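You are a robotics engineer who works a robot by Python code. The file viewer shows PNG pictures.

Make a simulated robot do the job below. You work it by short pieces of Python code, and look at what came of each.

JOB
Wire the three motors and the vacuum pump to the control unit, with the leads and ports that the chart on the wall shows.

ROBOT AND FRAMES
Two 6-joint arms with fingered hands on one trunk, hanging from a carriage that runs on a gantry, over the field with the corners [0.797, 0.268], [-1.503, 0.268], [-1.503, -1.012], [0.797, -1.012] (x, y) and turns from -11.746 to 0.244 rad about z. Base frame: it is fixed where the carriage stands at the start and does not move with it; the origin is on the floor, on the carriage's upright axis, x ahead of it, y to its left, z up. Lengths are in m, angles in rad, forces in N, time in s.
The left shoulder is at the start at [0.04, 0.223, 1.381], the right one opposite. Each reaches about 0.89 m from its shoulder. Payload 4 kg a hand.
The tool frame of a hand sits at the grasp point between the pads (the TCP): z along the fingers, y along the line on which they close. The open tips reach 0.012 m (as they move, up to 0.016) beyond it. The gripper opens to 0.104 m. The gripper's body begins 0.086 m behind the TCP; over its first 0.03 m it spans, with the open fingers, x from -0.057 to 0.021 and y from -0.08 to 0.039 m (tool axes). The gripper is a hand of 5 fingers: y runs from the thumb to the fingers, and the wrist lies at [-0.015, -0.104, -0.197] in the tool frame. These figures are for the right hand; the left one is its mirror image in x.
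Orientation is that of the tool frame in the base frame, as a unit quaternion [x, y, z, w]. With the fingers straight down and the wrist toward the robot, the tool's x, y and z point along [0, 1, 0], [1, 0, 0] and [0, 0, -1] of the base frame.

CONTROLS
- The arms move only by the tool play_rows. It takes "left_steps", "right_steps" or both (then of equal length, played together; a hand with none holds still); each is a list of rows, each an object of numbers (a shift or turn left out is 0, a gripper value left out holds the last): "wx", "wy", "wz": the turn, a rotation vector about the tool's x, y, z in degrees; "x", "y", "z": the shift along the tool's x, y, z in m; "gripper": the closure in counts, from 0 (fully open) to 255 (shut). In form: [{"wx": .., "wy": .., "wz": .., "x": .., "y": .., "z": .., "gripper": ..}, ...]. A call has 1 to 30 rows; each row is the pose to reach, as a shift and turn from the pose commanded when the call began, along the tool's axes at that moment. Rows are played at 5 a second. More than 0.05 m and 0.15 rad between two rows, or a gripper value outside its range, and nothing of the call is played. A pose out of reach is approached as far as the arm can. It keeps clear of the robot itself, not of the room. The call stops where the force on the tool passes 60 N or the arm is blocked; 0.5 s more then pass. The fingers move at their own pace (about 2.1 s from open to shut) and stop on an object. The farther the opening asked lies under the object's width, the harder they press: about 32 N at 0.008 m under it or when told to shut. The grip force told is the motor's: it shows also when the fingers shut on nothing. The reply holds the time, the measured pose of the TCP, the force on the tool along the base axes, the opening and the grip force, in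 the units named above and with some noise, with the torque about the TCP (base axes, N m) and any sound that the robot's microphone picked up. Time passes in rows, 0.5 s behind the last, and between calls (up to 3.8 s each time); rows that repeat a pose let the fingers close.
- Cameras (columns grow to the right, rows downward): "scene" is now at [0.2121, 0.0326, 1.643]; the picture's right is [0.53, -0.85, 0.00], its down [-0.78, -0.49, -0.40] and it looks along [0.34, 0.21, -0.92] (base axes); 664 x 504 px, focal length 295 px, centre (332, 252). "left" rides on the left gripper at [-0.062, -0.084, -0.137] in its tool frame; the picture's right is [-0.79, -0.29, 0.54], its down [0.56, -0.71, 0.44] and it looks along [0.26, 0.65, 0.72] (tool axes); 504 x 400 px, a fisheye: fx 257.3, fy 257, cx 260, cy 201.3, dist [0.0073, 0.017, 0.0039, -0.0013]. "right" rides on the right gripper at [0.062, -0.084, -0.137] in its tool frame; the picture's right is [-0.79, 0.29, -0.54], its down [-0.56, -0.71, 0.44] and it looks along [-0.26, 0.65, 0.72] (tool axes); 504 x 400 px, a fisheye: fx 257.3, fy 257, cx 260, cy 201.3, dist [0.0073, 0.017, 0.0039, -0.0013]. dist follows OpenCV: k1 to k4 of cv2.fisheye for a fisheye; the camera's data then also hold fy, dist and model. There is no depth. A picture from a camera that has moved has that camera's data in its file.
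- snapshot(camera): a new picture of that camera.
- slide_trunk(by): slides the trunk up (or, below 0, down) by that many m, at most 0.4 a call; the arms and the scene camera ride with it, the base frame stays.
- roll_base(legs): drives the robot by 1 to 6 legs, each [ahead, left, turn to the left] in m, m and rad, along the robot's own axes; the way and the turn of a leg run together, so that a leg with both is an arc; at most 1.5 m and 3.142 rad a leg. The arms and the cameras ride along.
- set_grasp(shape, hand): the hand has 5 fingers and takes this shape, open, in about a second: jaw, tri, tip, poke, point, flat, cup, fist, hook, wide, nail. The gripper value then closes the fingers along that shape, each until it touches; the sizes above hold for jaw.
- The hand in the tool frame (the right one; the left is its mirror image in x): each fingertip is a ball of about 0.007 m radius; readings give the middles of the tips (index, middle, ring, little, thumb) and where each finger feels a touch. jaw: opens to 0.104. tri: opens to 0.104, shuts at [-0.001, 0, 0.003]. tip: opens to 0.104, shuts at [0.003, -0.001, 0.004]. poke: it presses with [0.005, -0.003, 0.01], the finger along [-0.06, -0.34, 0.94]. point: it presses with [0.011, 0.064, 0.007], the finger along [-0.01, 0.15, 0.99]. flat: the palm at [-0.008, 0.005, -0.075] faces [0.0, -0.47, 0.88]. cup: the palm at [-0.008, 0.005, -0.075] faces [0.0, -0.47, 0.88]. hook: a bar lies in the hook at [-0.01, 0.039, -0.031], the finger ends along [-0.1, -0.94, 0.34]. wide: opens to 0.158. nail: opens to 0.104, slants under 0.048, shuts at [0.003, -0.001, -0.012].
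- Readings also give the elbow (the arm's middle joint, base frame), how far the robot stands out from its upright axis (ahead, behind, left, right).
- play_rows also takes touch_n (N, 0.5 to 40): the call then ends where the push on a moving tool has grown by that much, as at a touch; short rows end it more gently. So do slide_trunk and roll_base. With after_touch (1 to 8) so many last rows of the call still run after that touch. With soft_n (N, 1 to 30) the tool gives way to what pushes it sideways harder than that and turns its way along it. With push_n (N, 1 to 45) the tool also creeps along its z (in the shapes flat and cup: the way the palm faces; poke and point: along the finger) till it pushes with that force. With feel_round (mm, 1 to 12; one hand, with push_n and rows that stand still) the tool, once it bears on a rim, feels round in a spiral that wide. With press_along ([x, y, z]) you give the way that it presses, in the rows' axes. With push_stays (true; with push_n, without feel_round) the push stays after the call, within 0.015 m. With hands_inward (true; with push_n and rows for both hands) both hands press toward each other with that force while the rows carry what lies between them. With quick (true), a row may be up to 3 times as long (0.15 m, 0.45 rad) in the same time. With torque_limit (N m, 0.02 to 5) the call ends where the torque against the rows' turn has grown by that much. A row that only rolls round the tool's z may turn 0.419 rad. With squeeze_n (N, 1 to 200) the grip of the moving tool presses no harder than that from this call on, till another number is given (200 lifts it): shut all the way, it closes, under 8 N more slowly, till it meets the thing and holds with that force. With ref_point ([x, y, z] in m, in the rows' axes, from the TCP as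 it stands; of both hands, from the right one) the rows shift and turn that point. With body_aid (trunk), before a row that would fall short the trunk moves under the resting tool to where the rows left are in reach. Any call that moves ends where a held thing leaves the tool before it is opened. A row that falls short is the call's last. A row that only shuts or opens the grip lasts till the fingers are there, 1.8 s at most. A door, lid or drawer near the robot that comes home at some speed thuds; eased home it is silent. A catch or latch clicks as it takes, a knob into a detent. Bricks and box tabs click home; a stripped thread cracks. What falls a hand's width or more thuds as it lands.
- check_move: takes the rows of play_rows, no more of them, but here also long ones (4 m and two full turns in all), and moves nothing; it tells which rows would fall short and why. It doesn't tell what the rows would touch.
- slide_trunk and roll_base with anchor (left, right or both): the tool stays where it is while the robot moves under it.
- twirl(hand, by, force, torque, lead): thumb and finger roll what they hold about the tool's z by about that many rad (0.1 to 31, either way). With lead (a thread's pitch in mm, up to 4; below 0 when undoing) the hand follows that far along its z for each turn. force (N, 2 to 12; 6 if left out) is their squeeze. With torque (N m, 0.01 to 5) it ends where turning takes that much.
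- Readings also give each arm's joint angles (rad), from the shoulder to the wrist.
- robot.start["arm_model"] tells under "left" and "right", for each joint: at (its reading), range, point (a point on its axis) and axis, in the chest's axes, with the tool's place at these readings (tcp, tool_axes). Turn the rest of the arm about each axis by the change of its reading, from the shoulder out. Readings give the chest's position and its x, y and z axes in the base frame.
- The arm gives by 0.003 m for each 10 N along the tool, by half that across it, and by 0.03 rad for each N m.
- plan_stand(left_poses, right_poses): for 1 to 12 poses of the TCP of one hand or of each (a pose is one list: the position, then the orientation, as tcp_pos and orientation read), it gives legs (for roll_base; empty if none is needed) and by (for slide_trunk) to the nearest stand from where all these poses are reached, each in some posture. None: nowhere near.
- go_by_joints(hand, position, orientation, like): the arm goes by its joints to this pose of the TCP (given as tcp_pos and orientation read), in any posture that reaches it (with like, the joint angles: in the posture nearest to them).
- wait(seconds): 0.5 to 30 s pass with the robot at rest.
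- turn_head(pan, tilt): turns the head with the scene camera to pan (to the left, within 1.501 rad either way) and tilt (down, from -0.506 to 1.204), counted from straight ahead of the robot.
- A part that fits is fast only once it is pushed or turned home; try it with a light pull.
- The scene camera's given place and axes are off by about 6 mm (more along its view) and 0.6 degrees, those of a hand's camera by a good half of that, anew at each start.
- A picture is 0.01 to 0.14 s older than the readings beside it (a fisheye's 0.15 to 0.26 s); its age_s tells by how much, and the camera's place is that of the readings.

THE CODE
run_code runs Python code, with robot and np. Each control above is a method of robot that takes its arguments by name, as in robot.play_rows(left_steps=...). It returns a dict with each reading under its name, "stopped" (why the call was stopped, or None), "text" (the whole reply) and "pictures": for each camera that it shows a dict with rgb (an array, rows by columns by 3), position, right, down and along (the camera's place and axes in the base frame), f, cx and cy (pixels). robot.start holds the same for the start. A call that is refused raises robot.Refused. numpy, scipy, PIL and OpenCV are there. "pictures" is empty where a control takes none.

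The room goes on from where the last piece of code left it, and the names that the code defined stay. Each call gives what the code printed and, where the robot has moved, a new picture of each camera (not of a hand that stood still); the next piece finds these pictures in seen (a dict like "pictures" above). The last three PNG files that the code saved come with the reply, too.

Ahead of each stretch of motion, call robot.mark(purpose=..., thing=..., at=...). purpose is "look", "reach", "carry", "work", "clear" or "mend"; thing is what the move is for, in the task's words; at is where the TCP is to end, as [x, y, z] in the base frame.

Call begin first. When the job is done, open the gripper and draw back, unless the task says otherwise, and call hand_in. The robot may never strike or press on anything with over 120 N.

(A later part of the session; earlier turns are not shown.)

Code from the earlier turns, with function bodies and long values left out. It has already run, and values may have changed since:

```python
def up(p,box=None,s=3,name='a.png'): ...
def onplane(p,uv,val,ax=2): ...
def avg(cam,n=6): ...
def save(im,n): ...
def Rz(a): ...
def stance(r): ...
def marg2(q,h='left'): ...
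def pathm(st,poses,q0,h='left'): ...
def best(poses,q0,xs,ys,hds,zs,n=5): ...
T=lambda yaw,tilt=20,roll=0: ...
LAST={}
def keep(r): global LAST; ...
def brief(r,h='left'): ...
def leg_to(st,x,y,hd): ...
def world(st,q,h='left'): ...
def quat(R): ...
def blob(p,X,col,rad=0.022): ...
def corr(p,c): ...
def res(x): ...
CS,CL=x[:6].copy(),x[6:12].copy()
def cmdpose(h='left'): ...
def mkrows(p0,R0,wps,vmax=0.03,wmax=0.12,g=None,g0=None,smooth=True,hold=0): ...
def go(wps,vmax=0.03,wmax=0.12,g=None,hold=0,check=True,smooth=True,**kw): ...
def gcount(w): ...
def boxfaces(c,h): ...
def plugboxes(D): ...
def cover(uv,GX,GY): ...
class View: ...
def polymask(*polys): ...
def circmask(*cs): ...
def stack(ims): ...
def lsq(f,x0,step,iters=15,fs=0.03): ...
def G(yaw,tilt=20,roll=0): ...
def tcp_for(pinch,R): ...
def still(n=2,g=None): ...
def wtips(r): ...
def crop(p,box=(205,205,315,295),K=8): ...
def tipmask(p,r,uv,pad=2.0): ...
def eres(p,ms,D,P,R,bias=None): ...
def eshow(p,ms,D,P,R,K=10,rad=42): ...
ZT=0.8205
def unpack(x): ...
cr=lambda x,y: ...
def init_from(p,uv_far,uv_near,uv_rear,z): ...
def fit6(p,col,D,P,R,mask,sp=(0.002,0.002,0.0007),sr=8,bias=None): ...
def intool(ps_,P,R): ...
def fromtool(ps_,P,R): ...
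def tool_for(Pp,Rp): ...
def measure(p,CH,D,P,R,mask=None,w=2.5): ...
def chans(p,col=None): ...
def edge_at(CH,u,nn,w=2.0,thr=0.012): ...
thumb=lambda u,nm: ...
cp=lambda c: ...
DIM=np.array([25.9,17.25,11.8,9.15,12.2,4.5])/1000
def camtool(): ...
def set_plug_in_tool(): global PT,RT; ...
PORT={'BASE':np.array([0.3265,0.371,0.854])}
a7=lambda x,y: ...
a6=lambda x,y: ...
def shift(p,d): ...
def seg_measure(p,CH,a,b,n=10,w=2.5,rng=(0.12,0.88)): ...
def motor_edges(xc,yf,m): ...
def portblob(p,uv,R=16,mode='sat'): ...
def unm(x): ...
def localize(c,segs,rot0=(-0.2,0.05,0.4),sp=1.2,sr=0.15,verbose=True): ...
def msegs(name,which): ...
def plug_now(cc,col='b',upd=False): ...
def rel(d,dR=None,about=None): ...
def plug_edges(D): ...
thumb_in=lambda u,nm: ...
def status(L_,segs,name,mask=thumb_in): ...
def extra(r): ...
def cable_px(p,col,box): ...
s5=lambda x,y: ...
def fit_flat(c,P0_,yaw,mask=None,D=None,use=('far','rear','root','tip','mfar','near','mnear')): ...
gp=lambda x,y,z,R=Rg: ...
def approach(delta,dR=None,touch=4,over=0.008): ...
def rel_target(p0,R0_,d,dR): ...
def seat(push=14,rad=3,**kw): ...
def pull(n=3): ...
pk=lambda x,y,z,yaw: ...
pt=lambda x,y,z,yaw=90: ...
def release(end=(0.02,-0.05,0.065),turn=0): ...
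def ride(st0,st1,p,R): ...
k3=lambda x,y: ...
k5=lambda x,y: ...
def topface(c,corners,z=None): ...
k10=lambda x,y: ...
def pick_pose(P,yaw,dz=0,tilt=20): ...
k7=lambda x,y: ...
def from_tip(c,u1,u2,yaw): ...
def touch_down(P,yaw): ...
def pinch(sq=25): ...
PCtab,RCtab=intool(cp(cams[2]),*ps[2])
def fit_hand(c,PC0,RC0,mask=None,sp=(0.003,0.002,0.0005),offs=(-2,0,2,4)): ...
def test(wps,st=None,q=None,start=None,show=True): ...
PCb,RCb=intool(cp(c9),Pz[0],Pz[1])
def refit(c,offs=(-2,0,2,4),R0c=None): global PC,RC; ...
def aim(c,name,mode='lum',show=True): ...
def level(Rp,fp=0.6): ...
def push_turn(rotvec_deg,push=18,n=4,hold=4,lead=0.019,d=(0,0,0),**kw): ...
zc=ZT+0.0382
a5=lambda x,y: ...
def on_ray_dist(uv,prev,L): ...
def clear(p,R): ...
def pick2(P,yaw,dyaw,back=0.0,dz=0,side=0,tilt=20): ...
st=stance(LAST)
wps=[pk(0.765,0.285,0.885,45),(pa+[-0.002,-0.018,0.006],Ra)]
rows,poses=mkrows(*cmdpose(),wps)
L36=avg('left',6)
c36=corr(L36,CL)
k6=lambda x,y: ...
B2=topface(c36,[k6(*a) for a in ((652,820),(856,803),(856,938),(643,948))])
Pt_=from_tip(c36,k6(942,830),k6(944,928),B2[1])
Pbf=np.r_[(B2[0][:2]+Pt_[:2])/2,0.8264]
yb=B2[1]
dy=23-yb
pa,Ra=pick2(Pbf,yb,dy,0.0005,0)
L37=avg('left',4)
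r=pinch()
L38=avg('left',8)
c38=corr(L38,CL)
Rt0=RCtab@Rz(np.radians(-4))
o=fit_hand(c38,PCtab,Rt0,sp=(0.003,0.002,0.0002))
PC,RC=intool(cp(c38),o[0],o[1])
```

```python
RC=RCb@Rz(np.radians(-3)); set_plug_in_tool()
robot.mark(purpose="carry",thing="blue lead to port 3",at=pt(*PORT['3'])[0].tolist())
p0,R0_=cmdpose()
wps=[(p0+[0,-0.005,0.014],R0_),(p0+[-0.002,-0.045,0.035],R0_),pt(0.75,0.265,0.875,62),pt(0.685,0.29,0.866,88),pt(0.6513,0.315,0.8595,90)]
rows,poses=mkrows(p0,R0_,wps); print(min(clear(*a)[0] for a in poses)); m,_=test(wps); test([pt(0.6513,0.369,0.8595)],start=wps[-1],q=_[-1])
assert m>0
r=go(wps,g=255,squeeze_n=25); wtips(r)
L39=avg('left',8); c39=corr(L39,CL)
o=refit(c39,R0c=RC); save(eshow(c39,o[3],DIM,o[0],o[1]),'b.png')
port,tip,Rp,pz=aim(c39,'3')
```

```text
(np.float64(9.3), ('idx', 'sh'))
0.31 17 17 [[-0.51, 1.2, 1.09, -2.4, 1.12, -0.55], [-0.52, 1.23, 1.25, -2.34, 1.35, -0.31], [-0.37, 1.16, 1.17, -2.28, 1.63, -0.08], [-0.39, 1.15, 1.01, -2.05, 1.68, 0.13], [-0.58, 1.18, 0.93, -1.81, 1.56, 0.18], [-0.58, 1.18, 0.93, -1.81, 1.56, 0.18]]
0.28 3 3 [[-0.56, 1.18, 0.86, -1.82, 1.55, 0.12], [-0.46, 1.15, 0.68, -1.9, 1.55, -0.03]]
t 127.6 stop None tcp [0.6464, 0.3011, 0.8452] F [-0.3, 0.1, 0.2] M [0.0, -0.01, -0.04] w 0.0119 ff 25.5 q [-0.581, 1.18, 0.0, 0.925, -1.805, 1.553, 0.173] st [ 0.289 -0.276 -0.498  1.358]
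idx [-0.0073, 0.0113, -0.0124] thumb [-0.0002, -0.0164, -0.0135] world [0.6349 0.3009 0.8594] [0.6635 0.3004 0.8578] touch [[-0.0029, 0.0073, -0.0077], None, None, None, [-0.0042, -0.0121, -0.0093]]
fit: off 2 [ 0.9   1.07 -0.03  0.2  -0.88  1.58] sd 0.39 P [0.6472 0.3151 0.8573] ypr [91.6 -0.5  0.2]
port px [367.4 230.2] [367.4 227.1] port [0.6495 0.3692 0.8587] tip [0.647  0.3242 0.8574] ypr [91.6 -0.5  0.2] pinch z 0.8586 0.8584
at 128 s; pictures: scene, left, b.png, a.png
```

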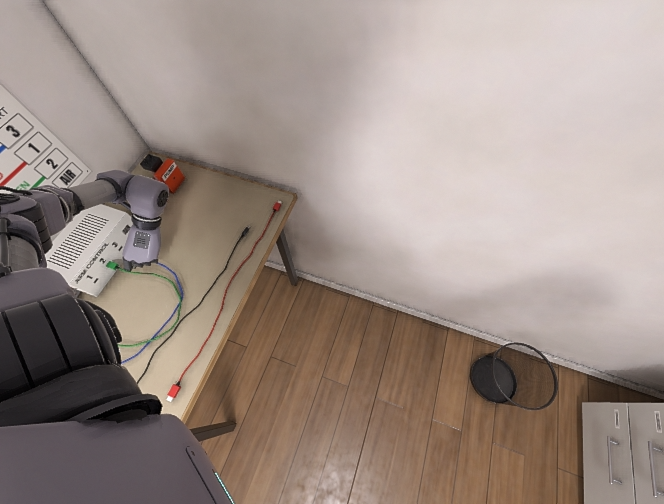

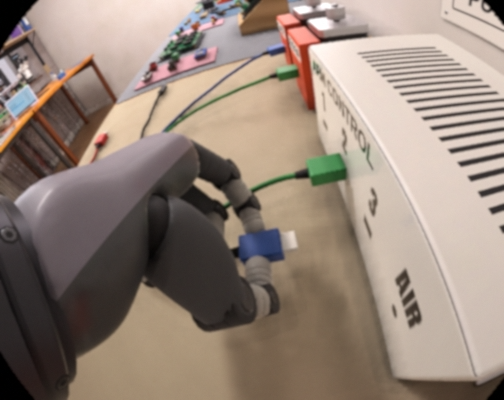

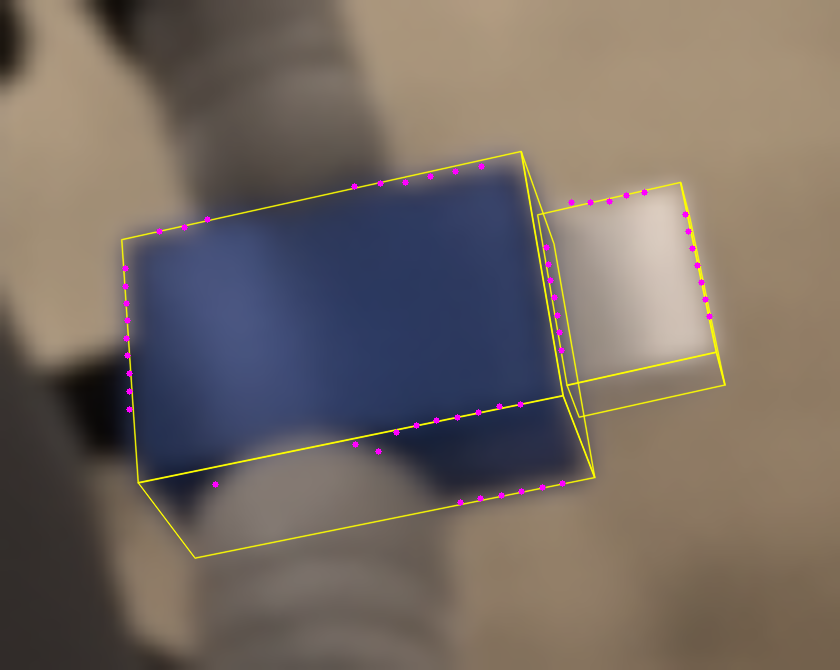

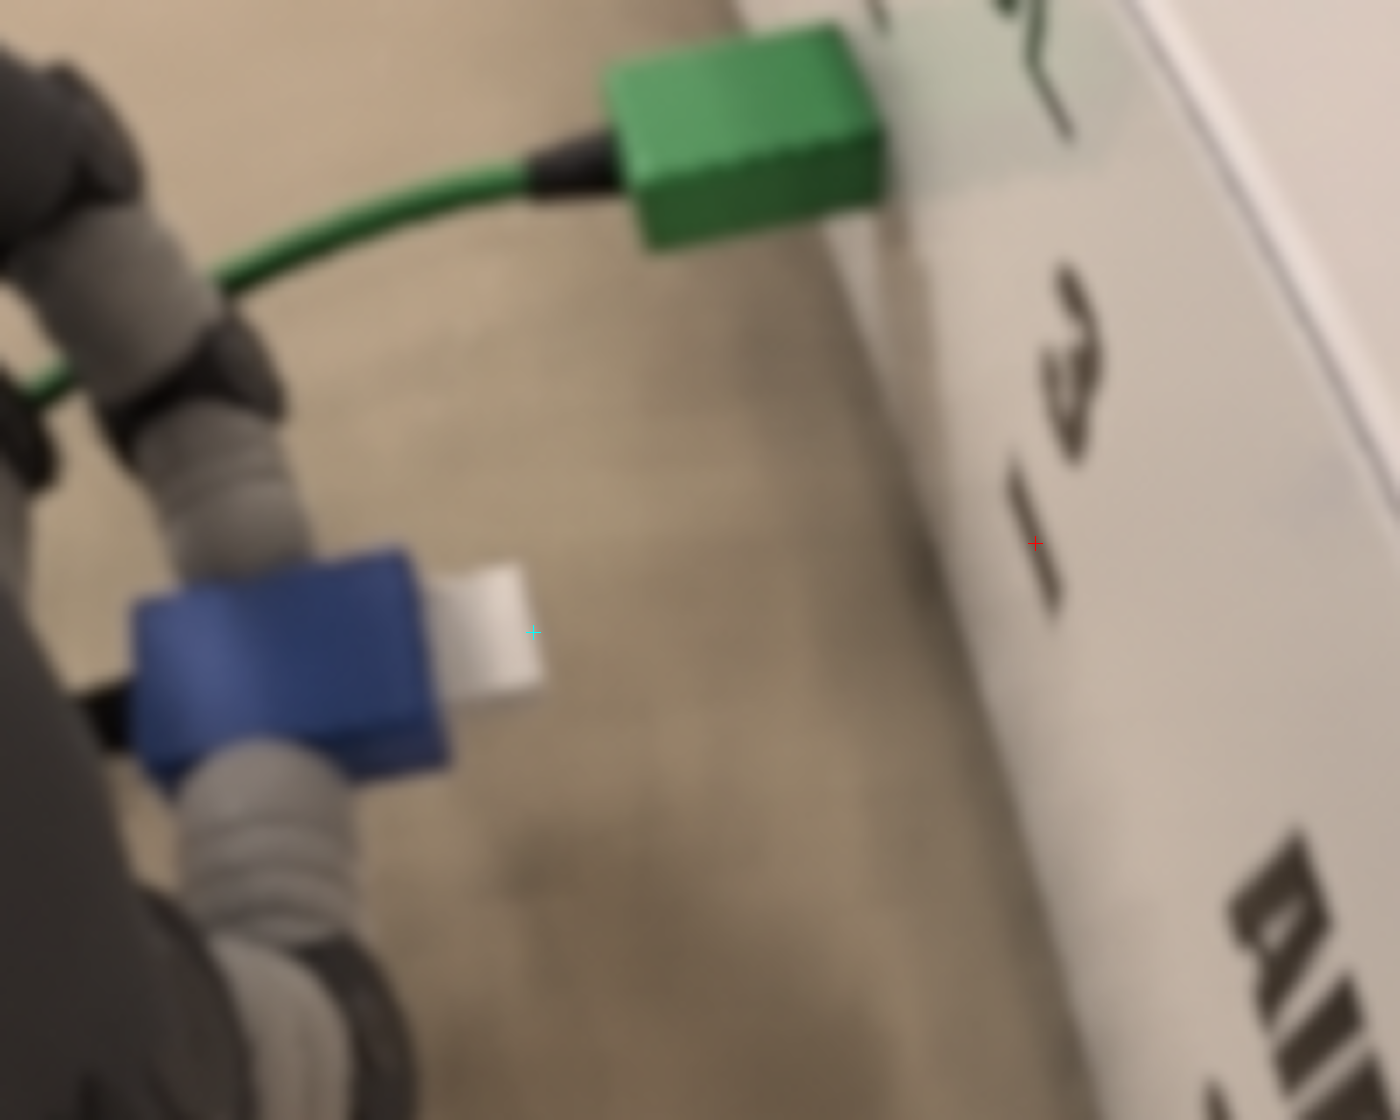

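```python
robot.mark(purpose="work",thing="blue lead into port 3",at=(cmdpose()[0]+[0.0025,0.054,0.002]).tolist())
r=approach([0.0025,0.045,0.0021],level(Rp)); wtips(r)
L40=avg('left',4); up(L40,(200,140,340,310),8,'a.png')
```

```text
t 131.0 stop stopped in row 15 (left hand): the force on the tool changed by as much as was asked; the commanded pose now lies on the row's line, as far along as the tool got tcp [0.6496, 0.3461, 0.8475] F [0.1, -1.8, -0.2] M [0.03, 0.03, 0.02] w 0.0117 ff 24.9 q [-0.513, 1.168, 0.0, 0.752, -1.874, 1.543, -0.005] st [ 0.289 -0.276 -0.498  1.358]
["stopped in row 15 (left hand): the force on the tool changed by as much as was asked; the commanded pose now lies on the row's line, as far along as the tool got"]
past expected mouth (mm) [1.5 0.  0.1]
idx [-0.0073, 0.0113, -0.0124] thumb [-0.0002, -0.0164, -0.0135] world [0.6381 0.3463 0.8617] [0.6666 0.3447 0.8601] touch [[-0.0027, 0.0073, -0.0077], None, None, None, [-0.0032, -0.0118, -0.0093]]
at 131 s; pictures: scene, left, a.png
```

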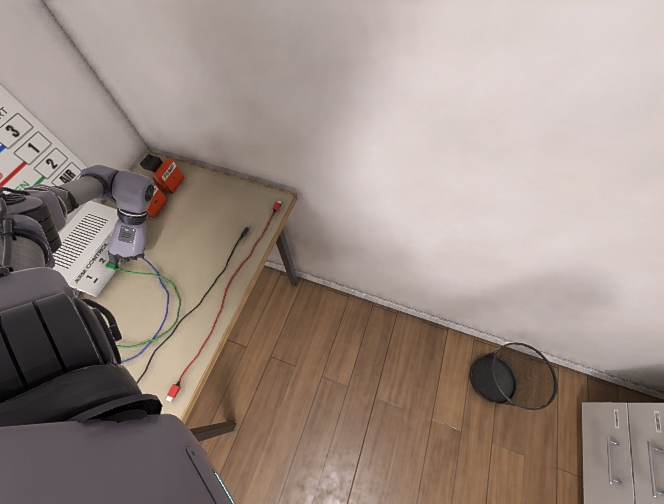

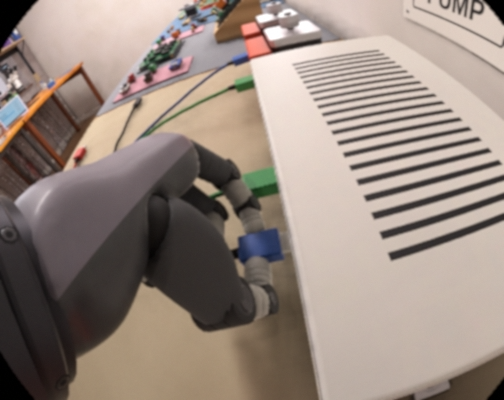

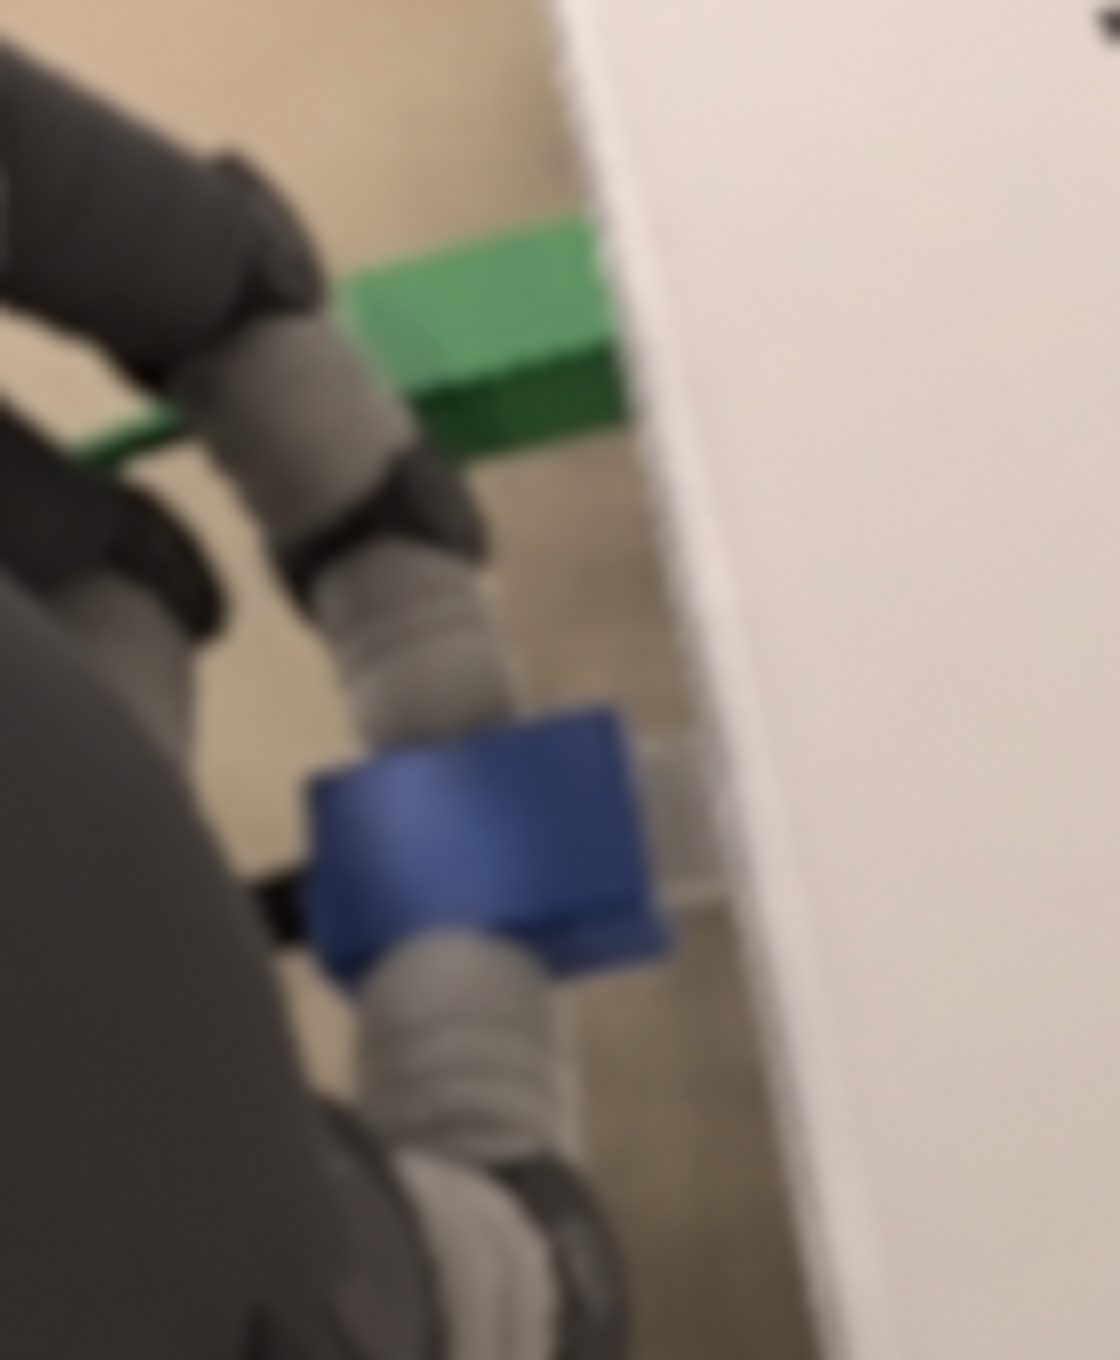

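```python
r=seat(18)
L41=avg('left',4); up(L41,(200,140,340,310),8,'a.png')
```

```text
t 139.0 stop stopped in row 3 (left hand): it sank and bears again, or is held from two sides; the commanded pose is now the measured one tcp [0.6506, 0.3512, 0.8482] F [1.4, -4.4, -0.5] M [0.06, 0.06, -0.07] w 0.0118 ff 25.1 q [-0.579, 1.185, 0.0, 0.845, -1.904, 1.475, 0.105] st [ 0.288 -0.276 -0.498  1.357]
idx [-0.0073, 0.0113, -0.0124] thumb [-0.0002, -0.0164, -0.0135] world [0.6386 0.3507 0.862 ] [0.6671 0.348  0.8612] touch [[-0.0038, 0.0066, -0.0095], None, None, None, [-0.0001, -0.011, -0.01]]
['the left tool went since the first touch: [0.0012, 0.0055, -0.0008]', 'stopped in row 3 (left hand): it sank and bears again, or is held from two sides; the commanded pose is now the measured one']
moved [1.  5.1 0.7] turned [ 5.  -1.9 -2.5]
at 139 s; pictures: scene, left, a.png
```

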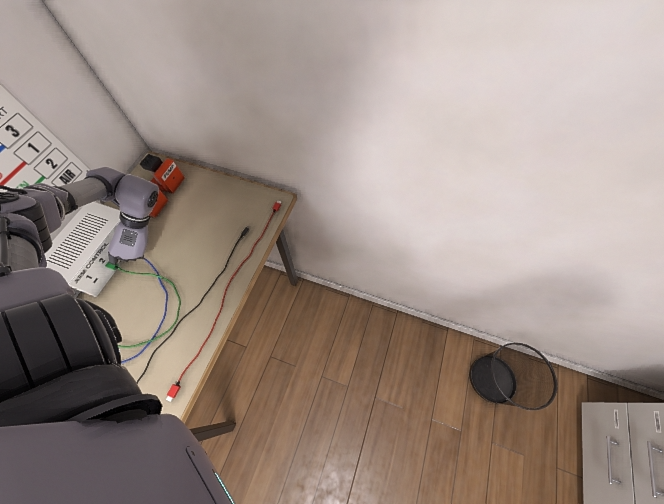

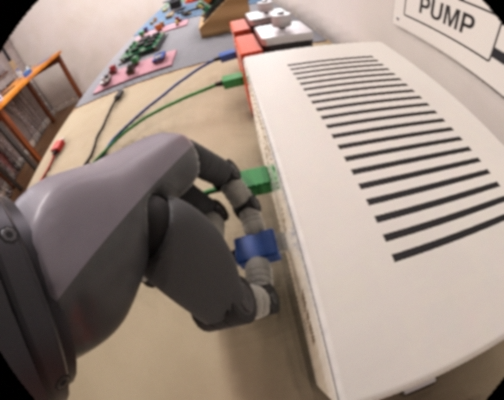

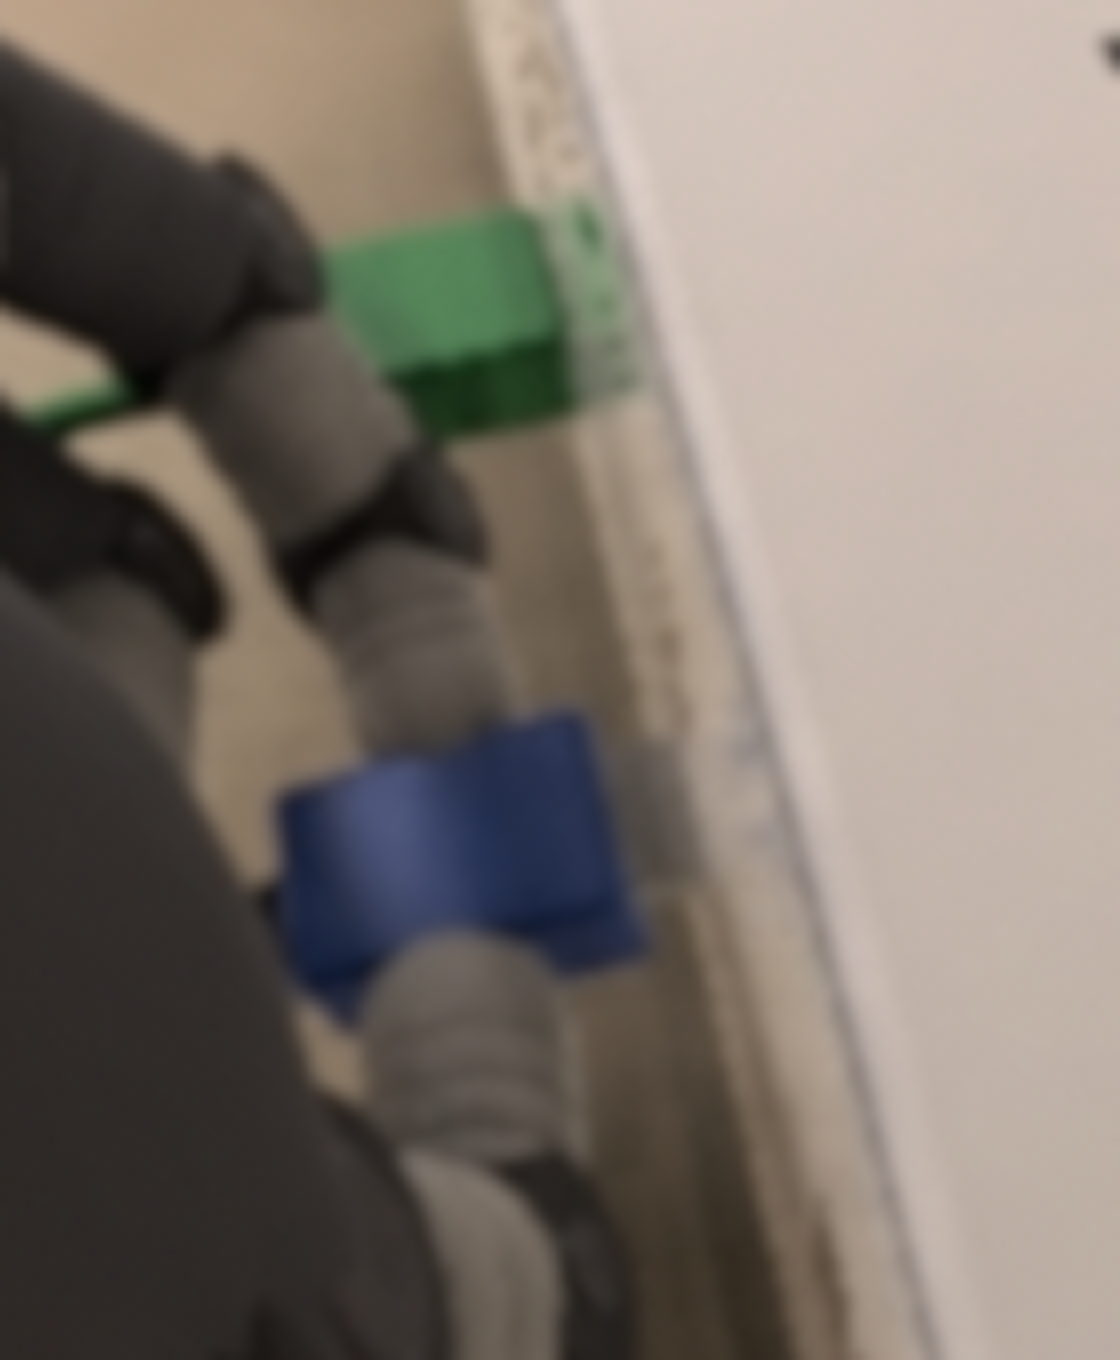

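```python
c41=corr(L41,CL); c40=corr(L40,CL)
o0=fit_hand(c40,PC,RC,mask=thumb_in,sp=(0.003,0.002,0.0003),offs=(-1,0))
o=fit_hand(c41,PC,RC,mask=thumb_in,sp=(0.003,0.002,0.0003),offs=(-4,-3,-2))
save(np.concatenate([eshow(c40,o0[3],DIM,o0[0],o0[1]),eshow(c41,o[3],DIM,o[0],o[1])],1),'a.png')
k8=lambda x,y:np.array([(x+.5)/8-.5+200,(y+.5)/8-.5+140])
print('green front',onplane(c41,k8(532,206),zc+0.0059),onplane(c41,k8(562,338),zc+0.0059))
```

```text
fit: off 0 [-0.6   0.36 -0.07 -0.37 -3.58 -0.01] sd 0.44 P [0.6505 0.3575 0.8578] ypr [89.5 -4.  -0.2]
fit: off -2 [-0.88  0.68 -0.07 -0.86 -4.13  2.2 ] sd 0.29 P [0.6518 0.3612 0.8592] ypr [89.5 -9.6 -2.7]
green front [0.5888 0.3663 0.8646] [0.6058 0.366  0.8646]
at 139 s; pictures: a.png
```

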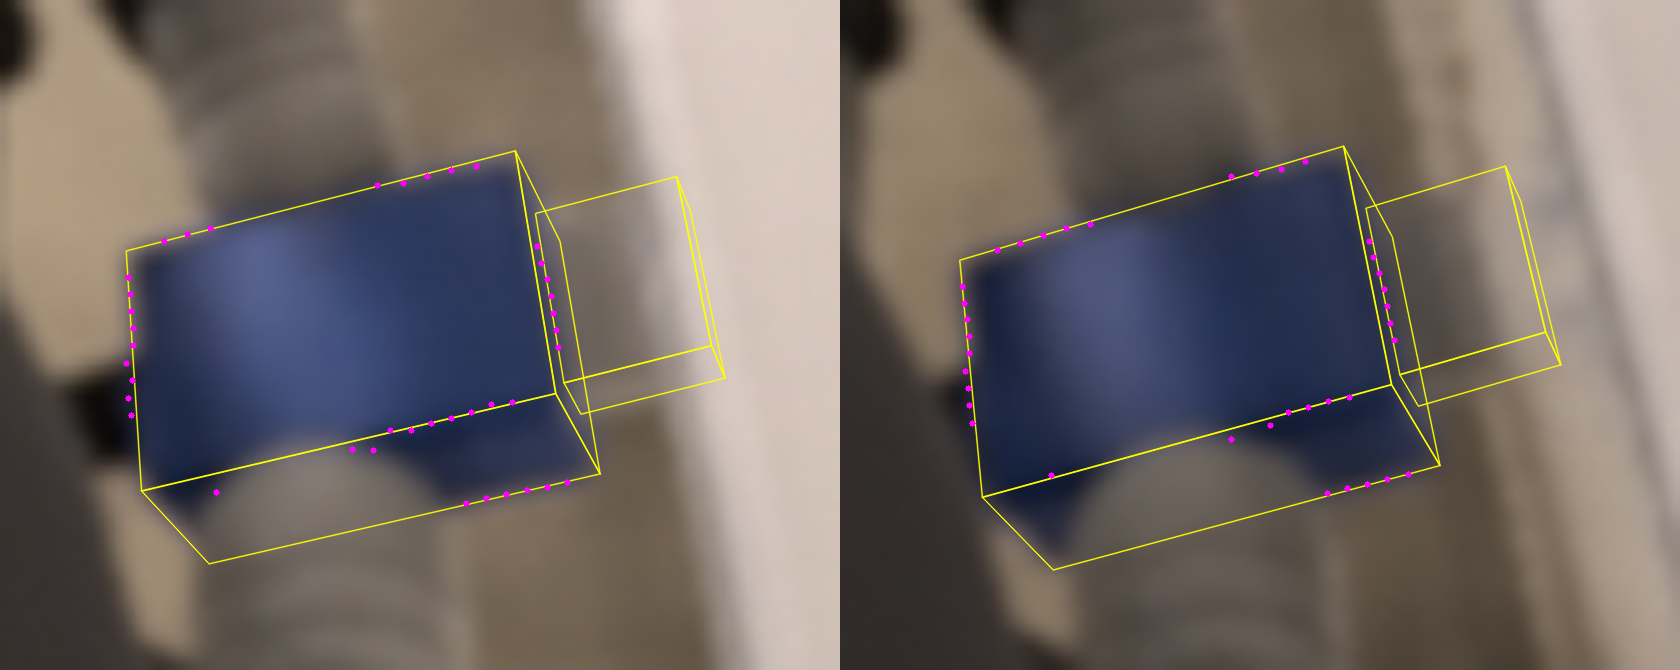

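```python
r=push_turn((-5,2,0.8),push=17,lead=0.018)
L42=avg('left',4); up(L42,(200,140,340,310),8,'a.png')
```

```text
t 140.7 stop None tcp [0.6528, 0.3529, 0.8452] F [-0.4, -15.1, 1.3] M [0.17, -0.08, -0.05] w 0.0126 ff 25.1 q [-0.503, 1.164, 0.0, 0.733, -1.902, 1.527, -0.04] st [ 0.288 -0.278 -0.498  1.359]
idx [-0.0073, 0.0113, -0.0124] thumb [-0.0009, -0.0163, -0.0129] world [0.6413 0.3534 0.8594] [0.6695 0.3518 0.8575] touch [[-0.0042, 0.0074, -0.0098], None, None, None, [-0.0015, -0.0108, -0.0093]]
[]
moved [ 2.2  1.7 -3. ] turned [-4.8  1.8  0.7]
at 141 s; pictures: scene, left, a.png
```

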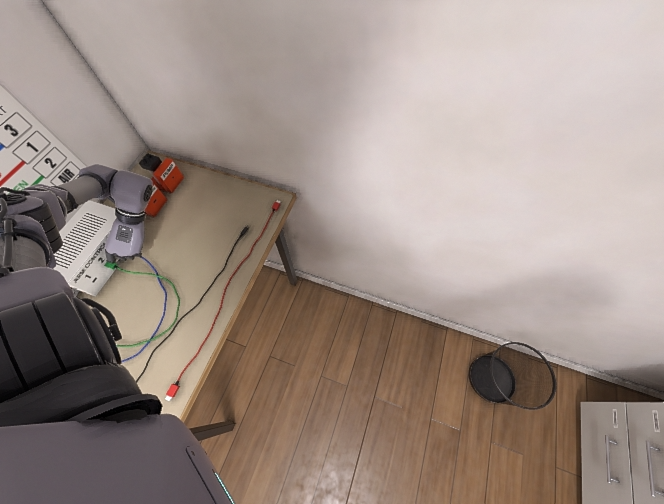

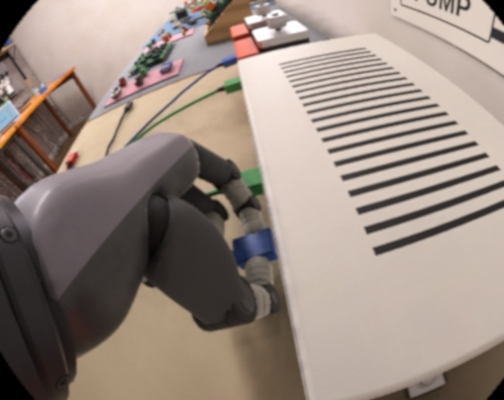

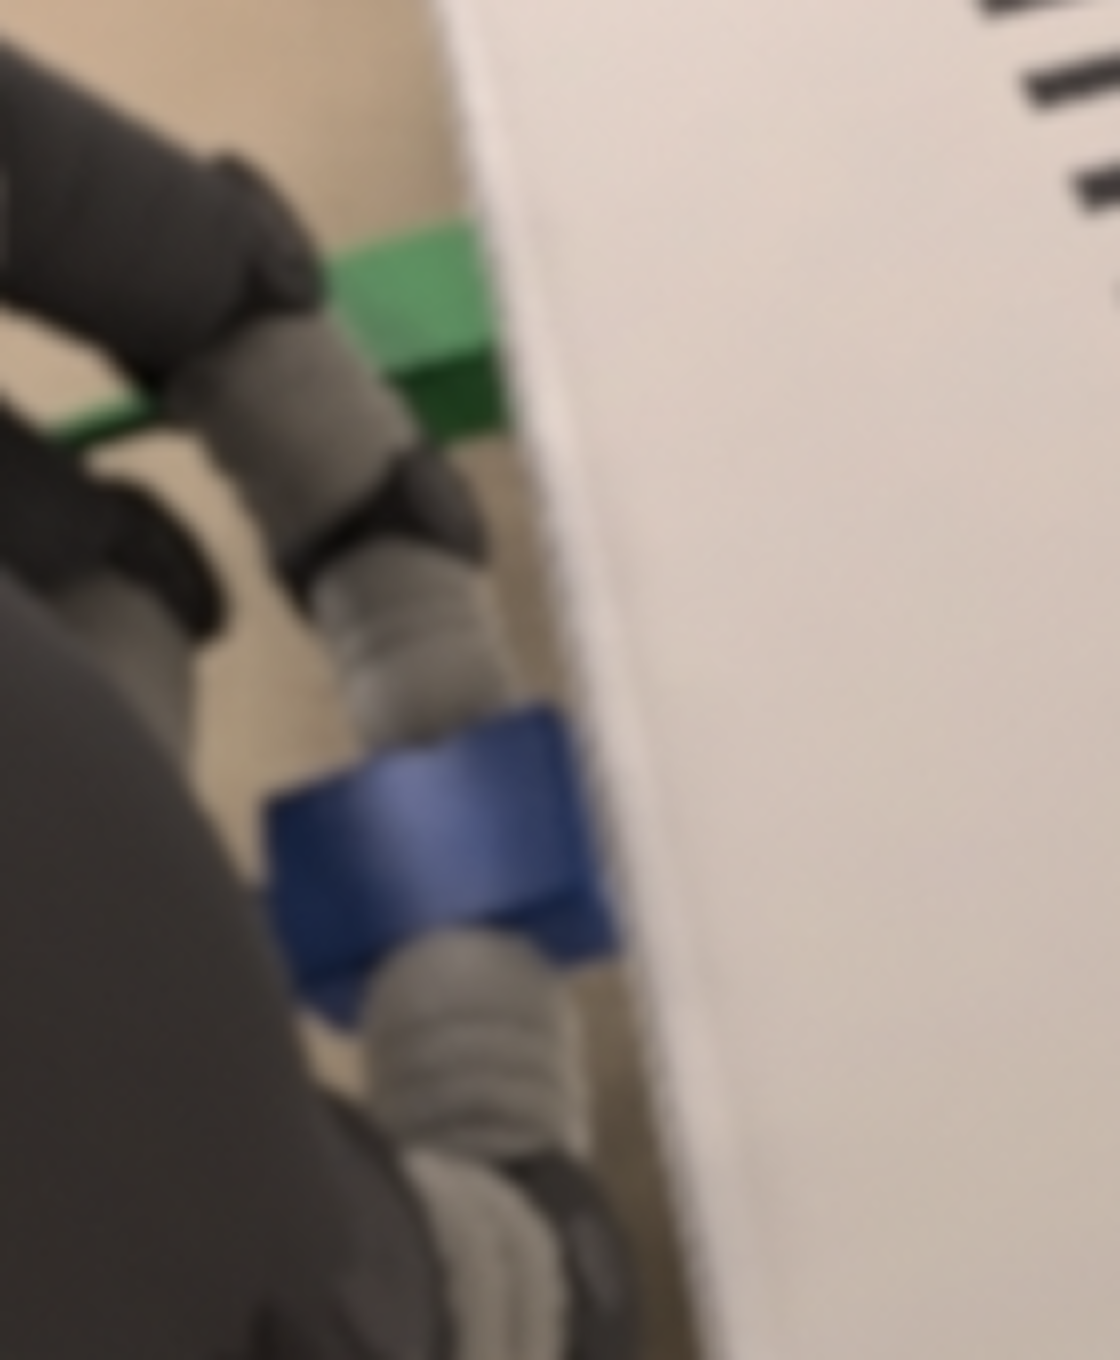

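```python
L42=avg('left',8); c42=corr(L42,CL)
mk=lambda u,nm: thumb_in(u,nm) or nm=='root'
o=fit_hand(c42,PC,RC@Rz(np.radians(3)),mask=mk,sp=(0.003,0.002,0.0003),offs=(-5,-4,-3))
save(eshow(c42,o[3],DIM,o[0],o[1]),'a.png')
print('camera z',c39['position'],c40['position'],c41['position'],c42['position'])
def edge_dir(c,u1,u2,z):
    a,b=onplane(c,u1,z),onplane(c,u2,z); return np.degrees(np.arctan2(*(b-a)[1::-1])).round(1),a.round(4),b.round(4)
zt=zc+0.0059
print('green ridge',edge_dir(c42,k8(400,382),k8(492,350),zt),'far',edge_dir(c42,k8(335,258),k8(470,220),zt))
print('blue far',edge_dir(c42,k8(263,803),k8(552,703),zt),'ridge',edge_dir(c42,k8(300,975),k8(578,885),zt),'rear',edge_dir(c42,k8(263,803),k8(297,975),zt),'front',edge_dir(c42,k8(552,703),k8(585,885),zt))
up(L42,(225,215,295,280),16,'b.png')
```

```text
fit: off -3 [-1.16  1.43  0.24  7.89 -9.3  -1.67] sd 0.5 P [0.651  0.3613 0.8573] ypr [88.4 -9.8  8.2]
camera z [0.725  0.3284 0.9965] [0.7293 0.3687 0.997 ] [0.7265 0.3589 1.0014] [0.7309 0.3733 0.9964]
green ridge (np.float64(95.7), array([0.6069, 0.3526, 0.8646]), array([0.606 , 0.3612, 0.8646])) far (np.float64(90.4), array([0.5891, 0.3483, 0.8646]), array([0.589 , 0.3616, 0.8646]))
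blue far (np.float64(96.2), array([0.6463, 0.3367, 0.8646]), array([0.6437, 0.3603, 0.8646])) ridge (np.float64(95.4), array([0.6617, 0.3382, 0.8646]), array([0.6597, 0.3596, 0.8646])) rear (np.float64(4.8), array([0.6463, 0.3367, 0.8646]), array([0.6617, 0.338 , 0.8646])) front (np.float64(-0.7), array([0.6437, 0.3603, 0.8646]), array([0.6598, 0.3601, 0.8646]))
at 141 s; pictures: a.png, b.png
```

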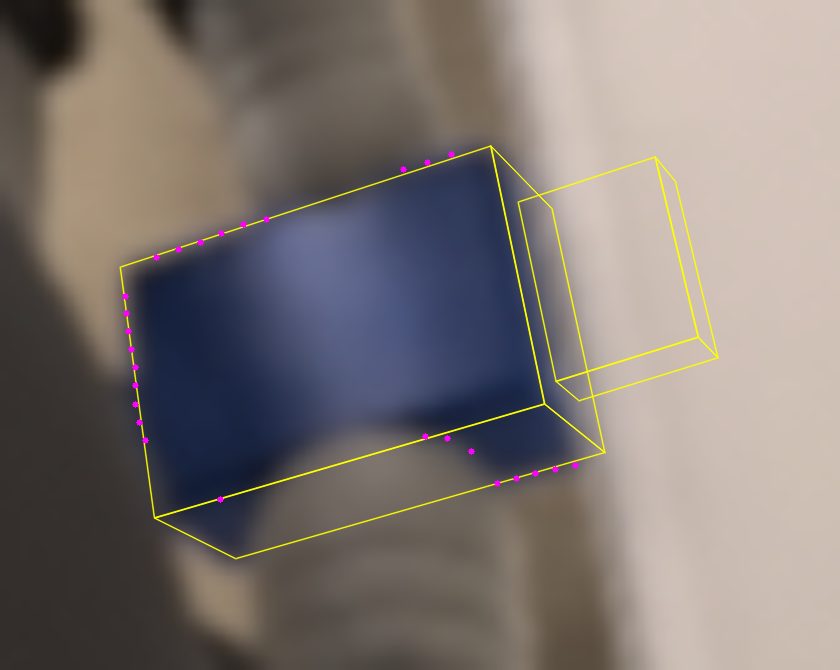

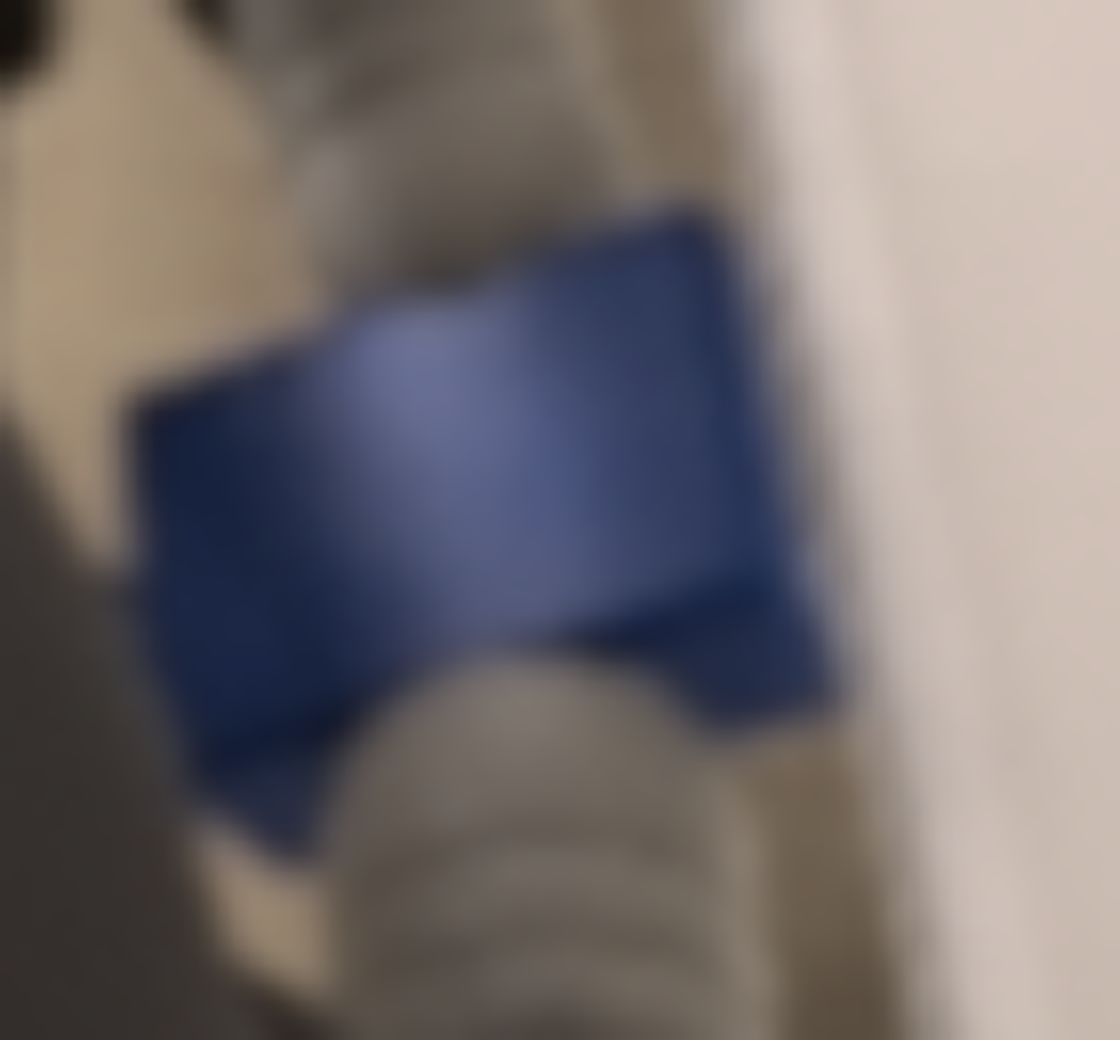

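```python
robot.mark(purpose="mend",thing="blue lead into port 3",at=(cmdpose()[0]+[-0.001,0.005,0.003]).tolist())
r=push_turn((-1.0,0,0),push=7,n=3,hold=3,lead=0.016,d=(-0.001,0,0.003),squeeze_n=33)
L43=avg('left',8); c43=corr(L43,CL)
save(np.concatenate([crop(L42,(215,160,305,290),9),crop(L43,(215,160,305,290),9)],1),'a.png')
```

```text
t 142.1 stop None tcp [0.6494, 0.352, 0.8495] F [0.9, -6.0, -3.2] M [0.06, 0.03, -0.06] w 0.0102 ff 31.4 q [-0.527, 1.176, 0.0, 0.744, -1.864, 1.527, -0.049] st [ 0.288 -0.276 -0.498  1.359]
idx [-0.0066, 0.0102, -0.0117] thumb [-0.0009, -0.0163, -0.0129] world [0.639  0.3525 0.8628] [0.6661 0.3512 0.8619] touch [[-0.0047, 0.0067, -0.01], None, None, None, [-0.0017, -0.0124, -0.0097]]
[]
moved [-3.4 -0.9  4.3] turned [-1.   0.   0.3]
at 142 s; pictures: scene, left, a.png
```

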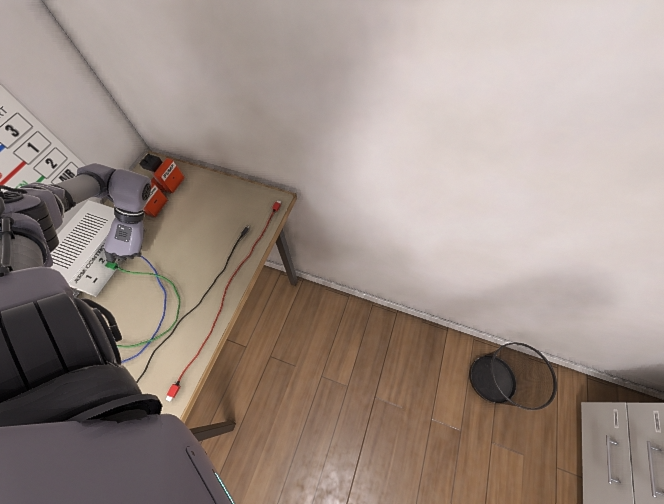

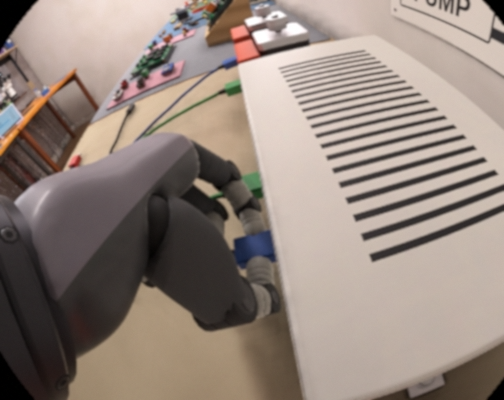

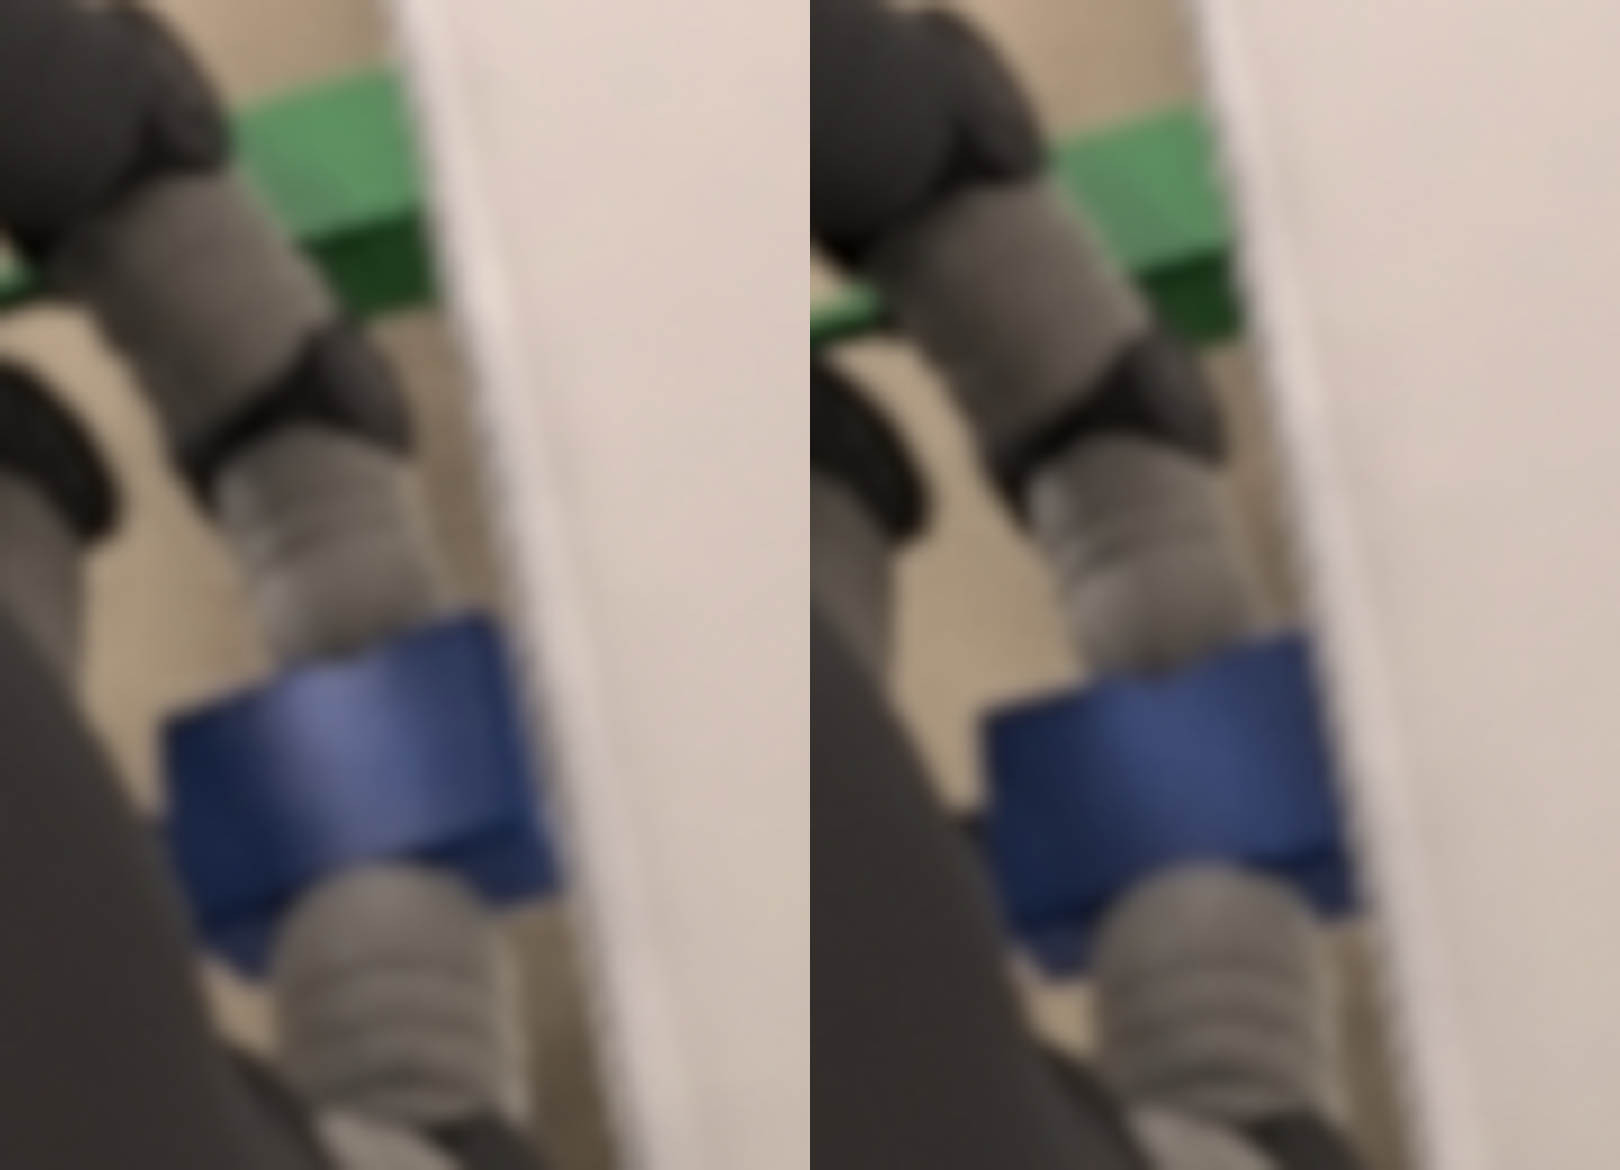

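```python
robot.mark(purpose="work",thing="blue lead into port 3",at=(cmdpose()[0]+[0,0.006,0]).tolist())
r=push_turn((0,0,0),push=17,n=1,hold=6)
L44=avg('left',6)
save(np.concatenate([crop(L43,(215,160,305,290),9),crop(L44,(215,160,305,290),9)],1),'a.png')
```

```text
t 143.8 stop None tcp [0.6501, 0.3562, 0.8489] F [0.2, -14.9, 0.6] M [0.18, -0.05, -0.04] w 0.0103 ff 32.0 q [-0.506, 1.171, 0.0, 0.709, -1.878, 1.527, -0.077] st [ 0.288 -0.278 -0.498  1.358]
idx [-0.0066, 0.0102, -0.0117] thumb [-0.0009, -0.0163, -0.0129] world [0.6397 0.3567 0.8622] [0.6668 0.3554 0.8613] touch [[-0.0042, 0.0064, -0.0097], None, None, None, [-0.002, -0.0123, -0.0104]]
['heard: snap']
moved [ 0.7  4.2 -0.6] turned [ 0.1 -0.  -0.2]
at 144 s; pictures: scene, left, a.png
```

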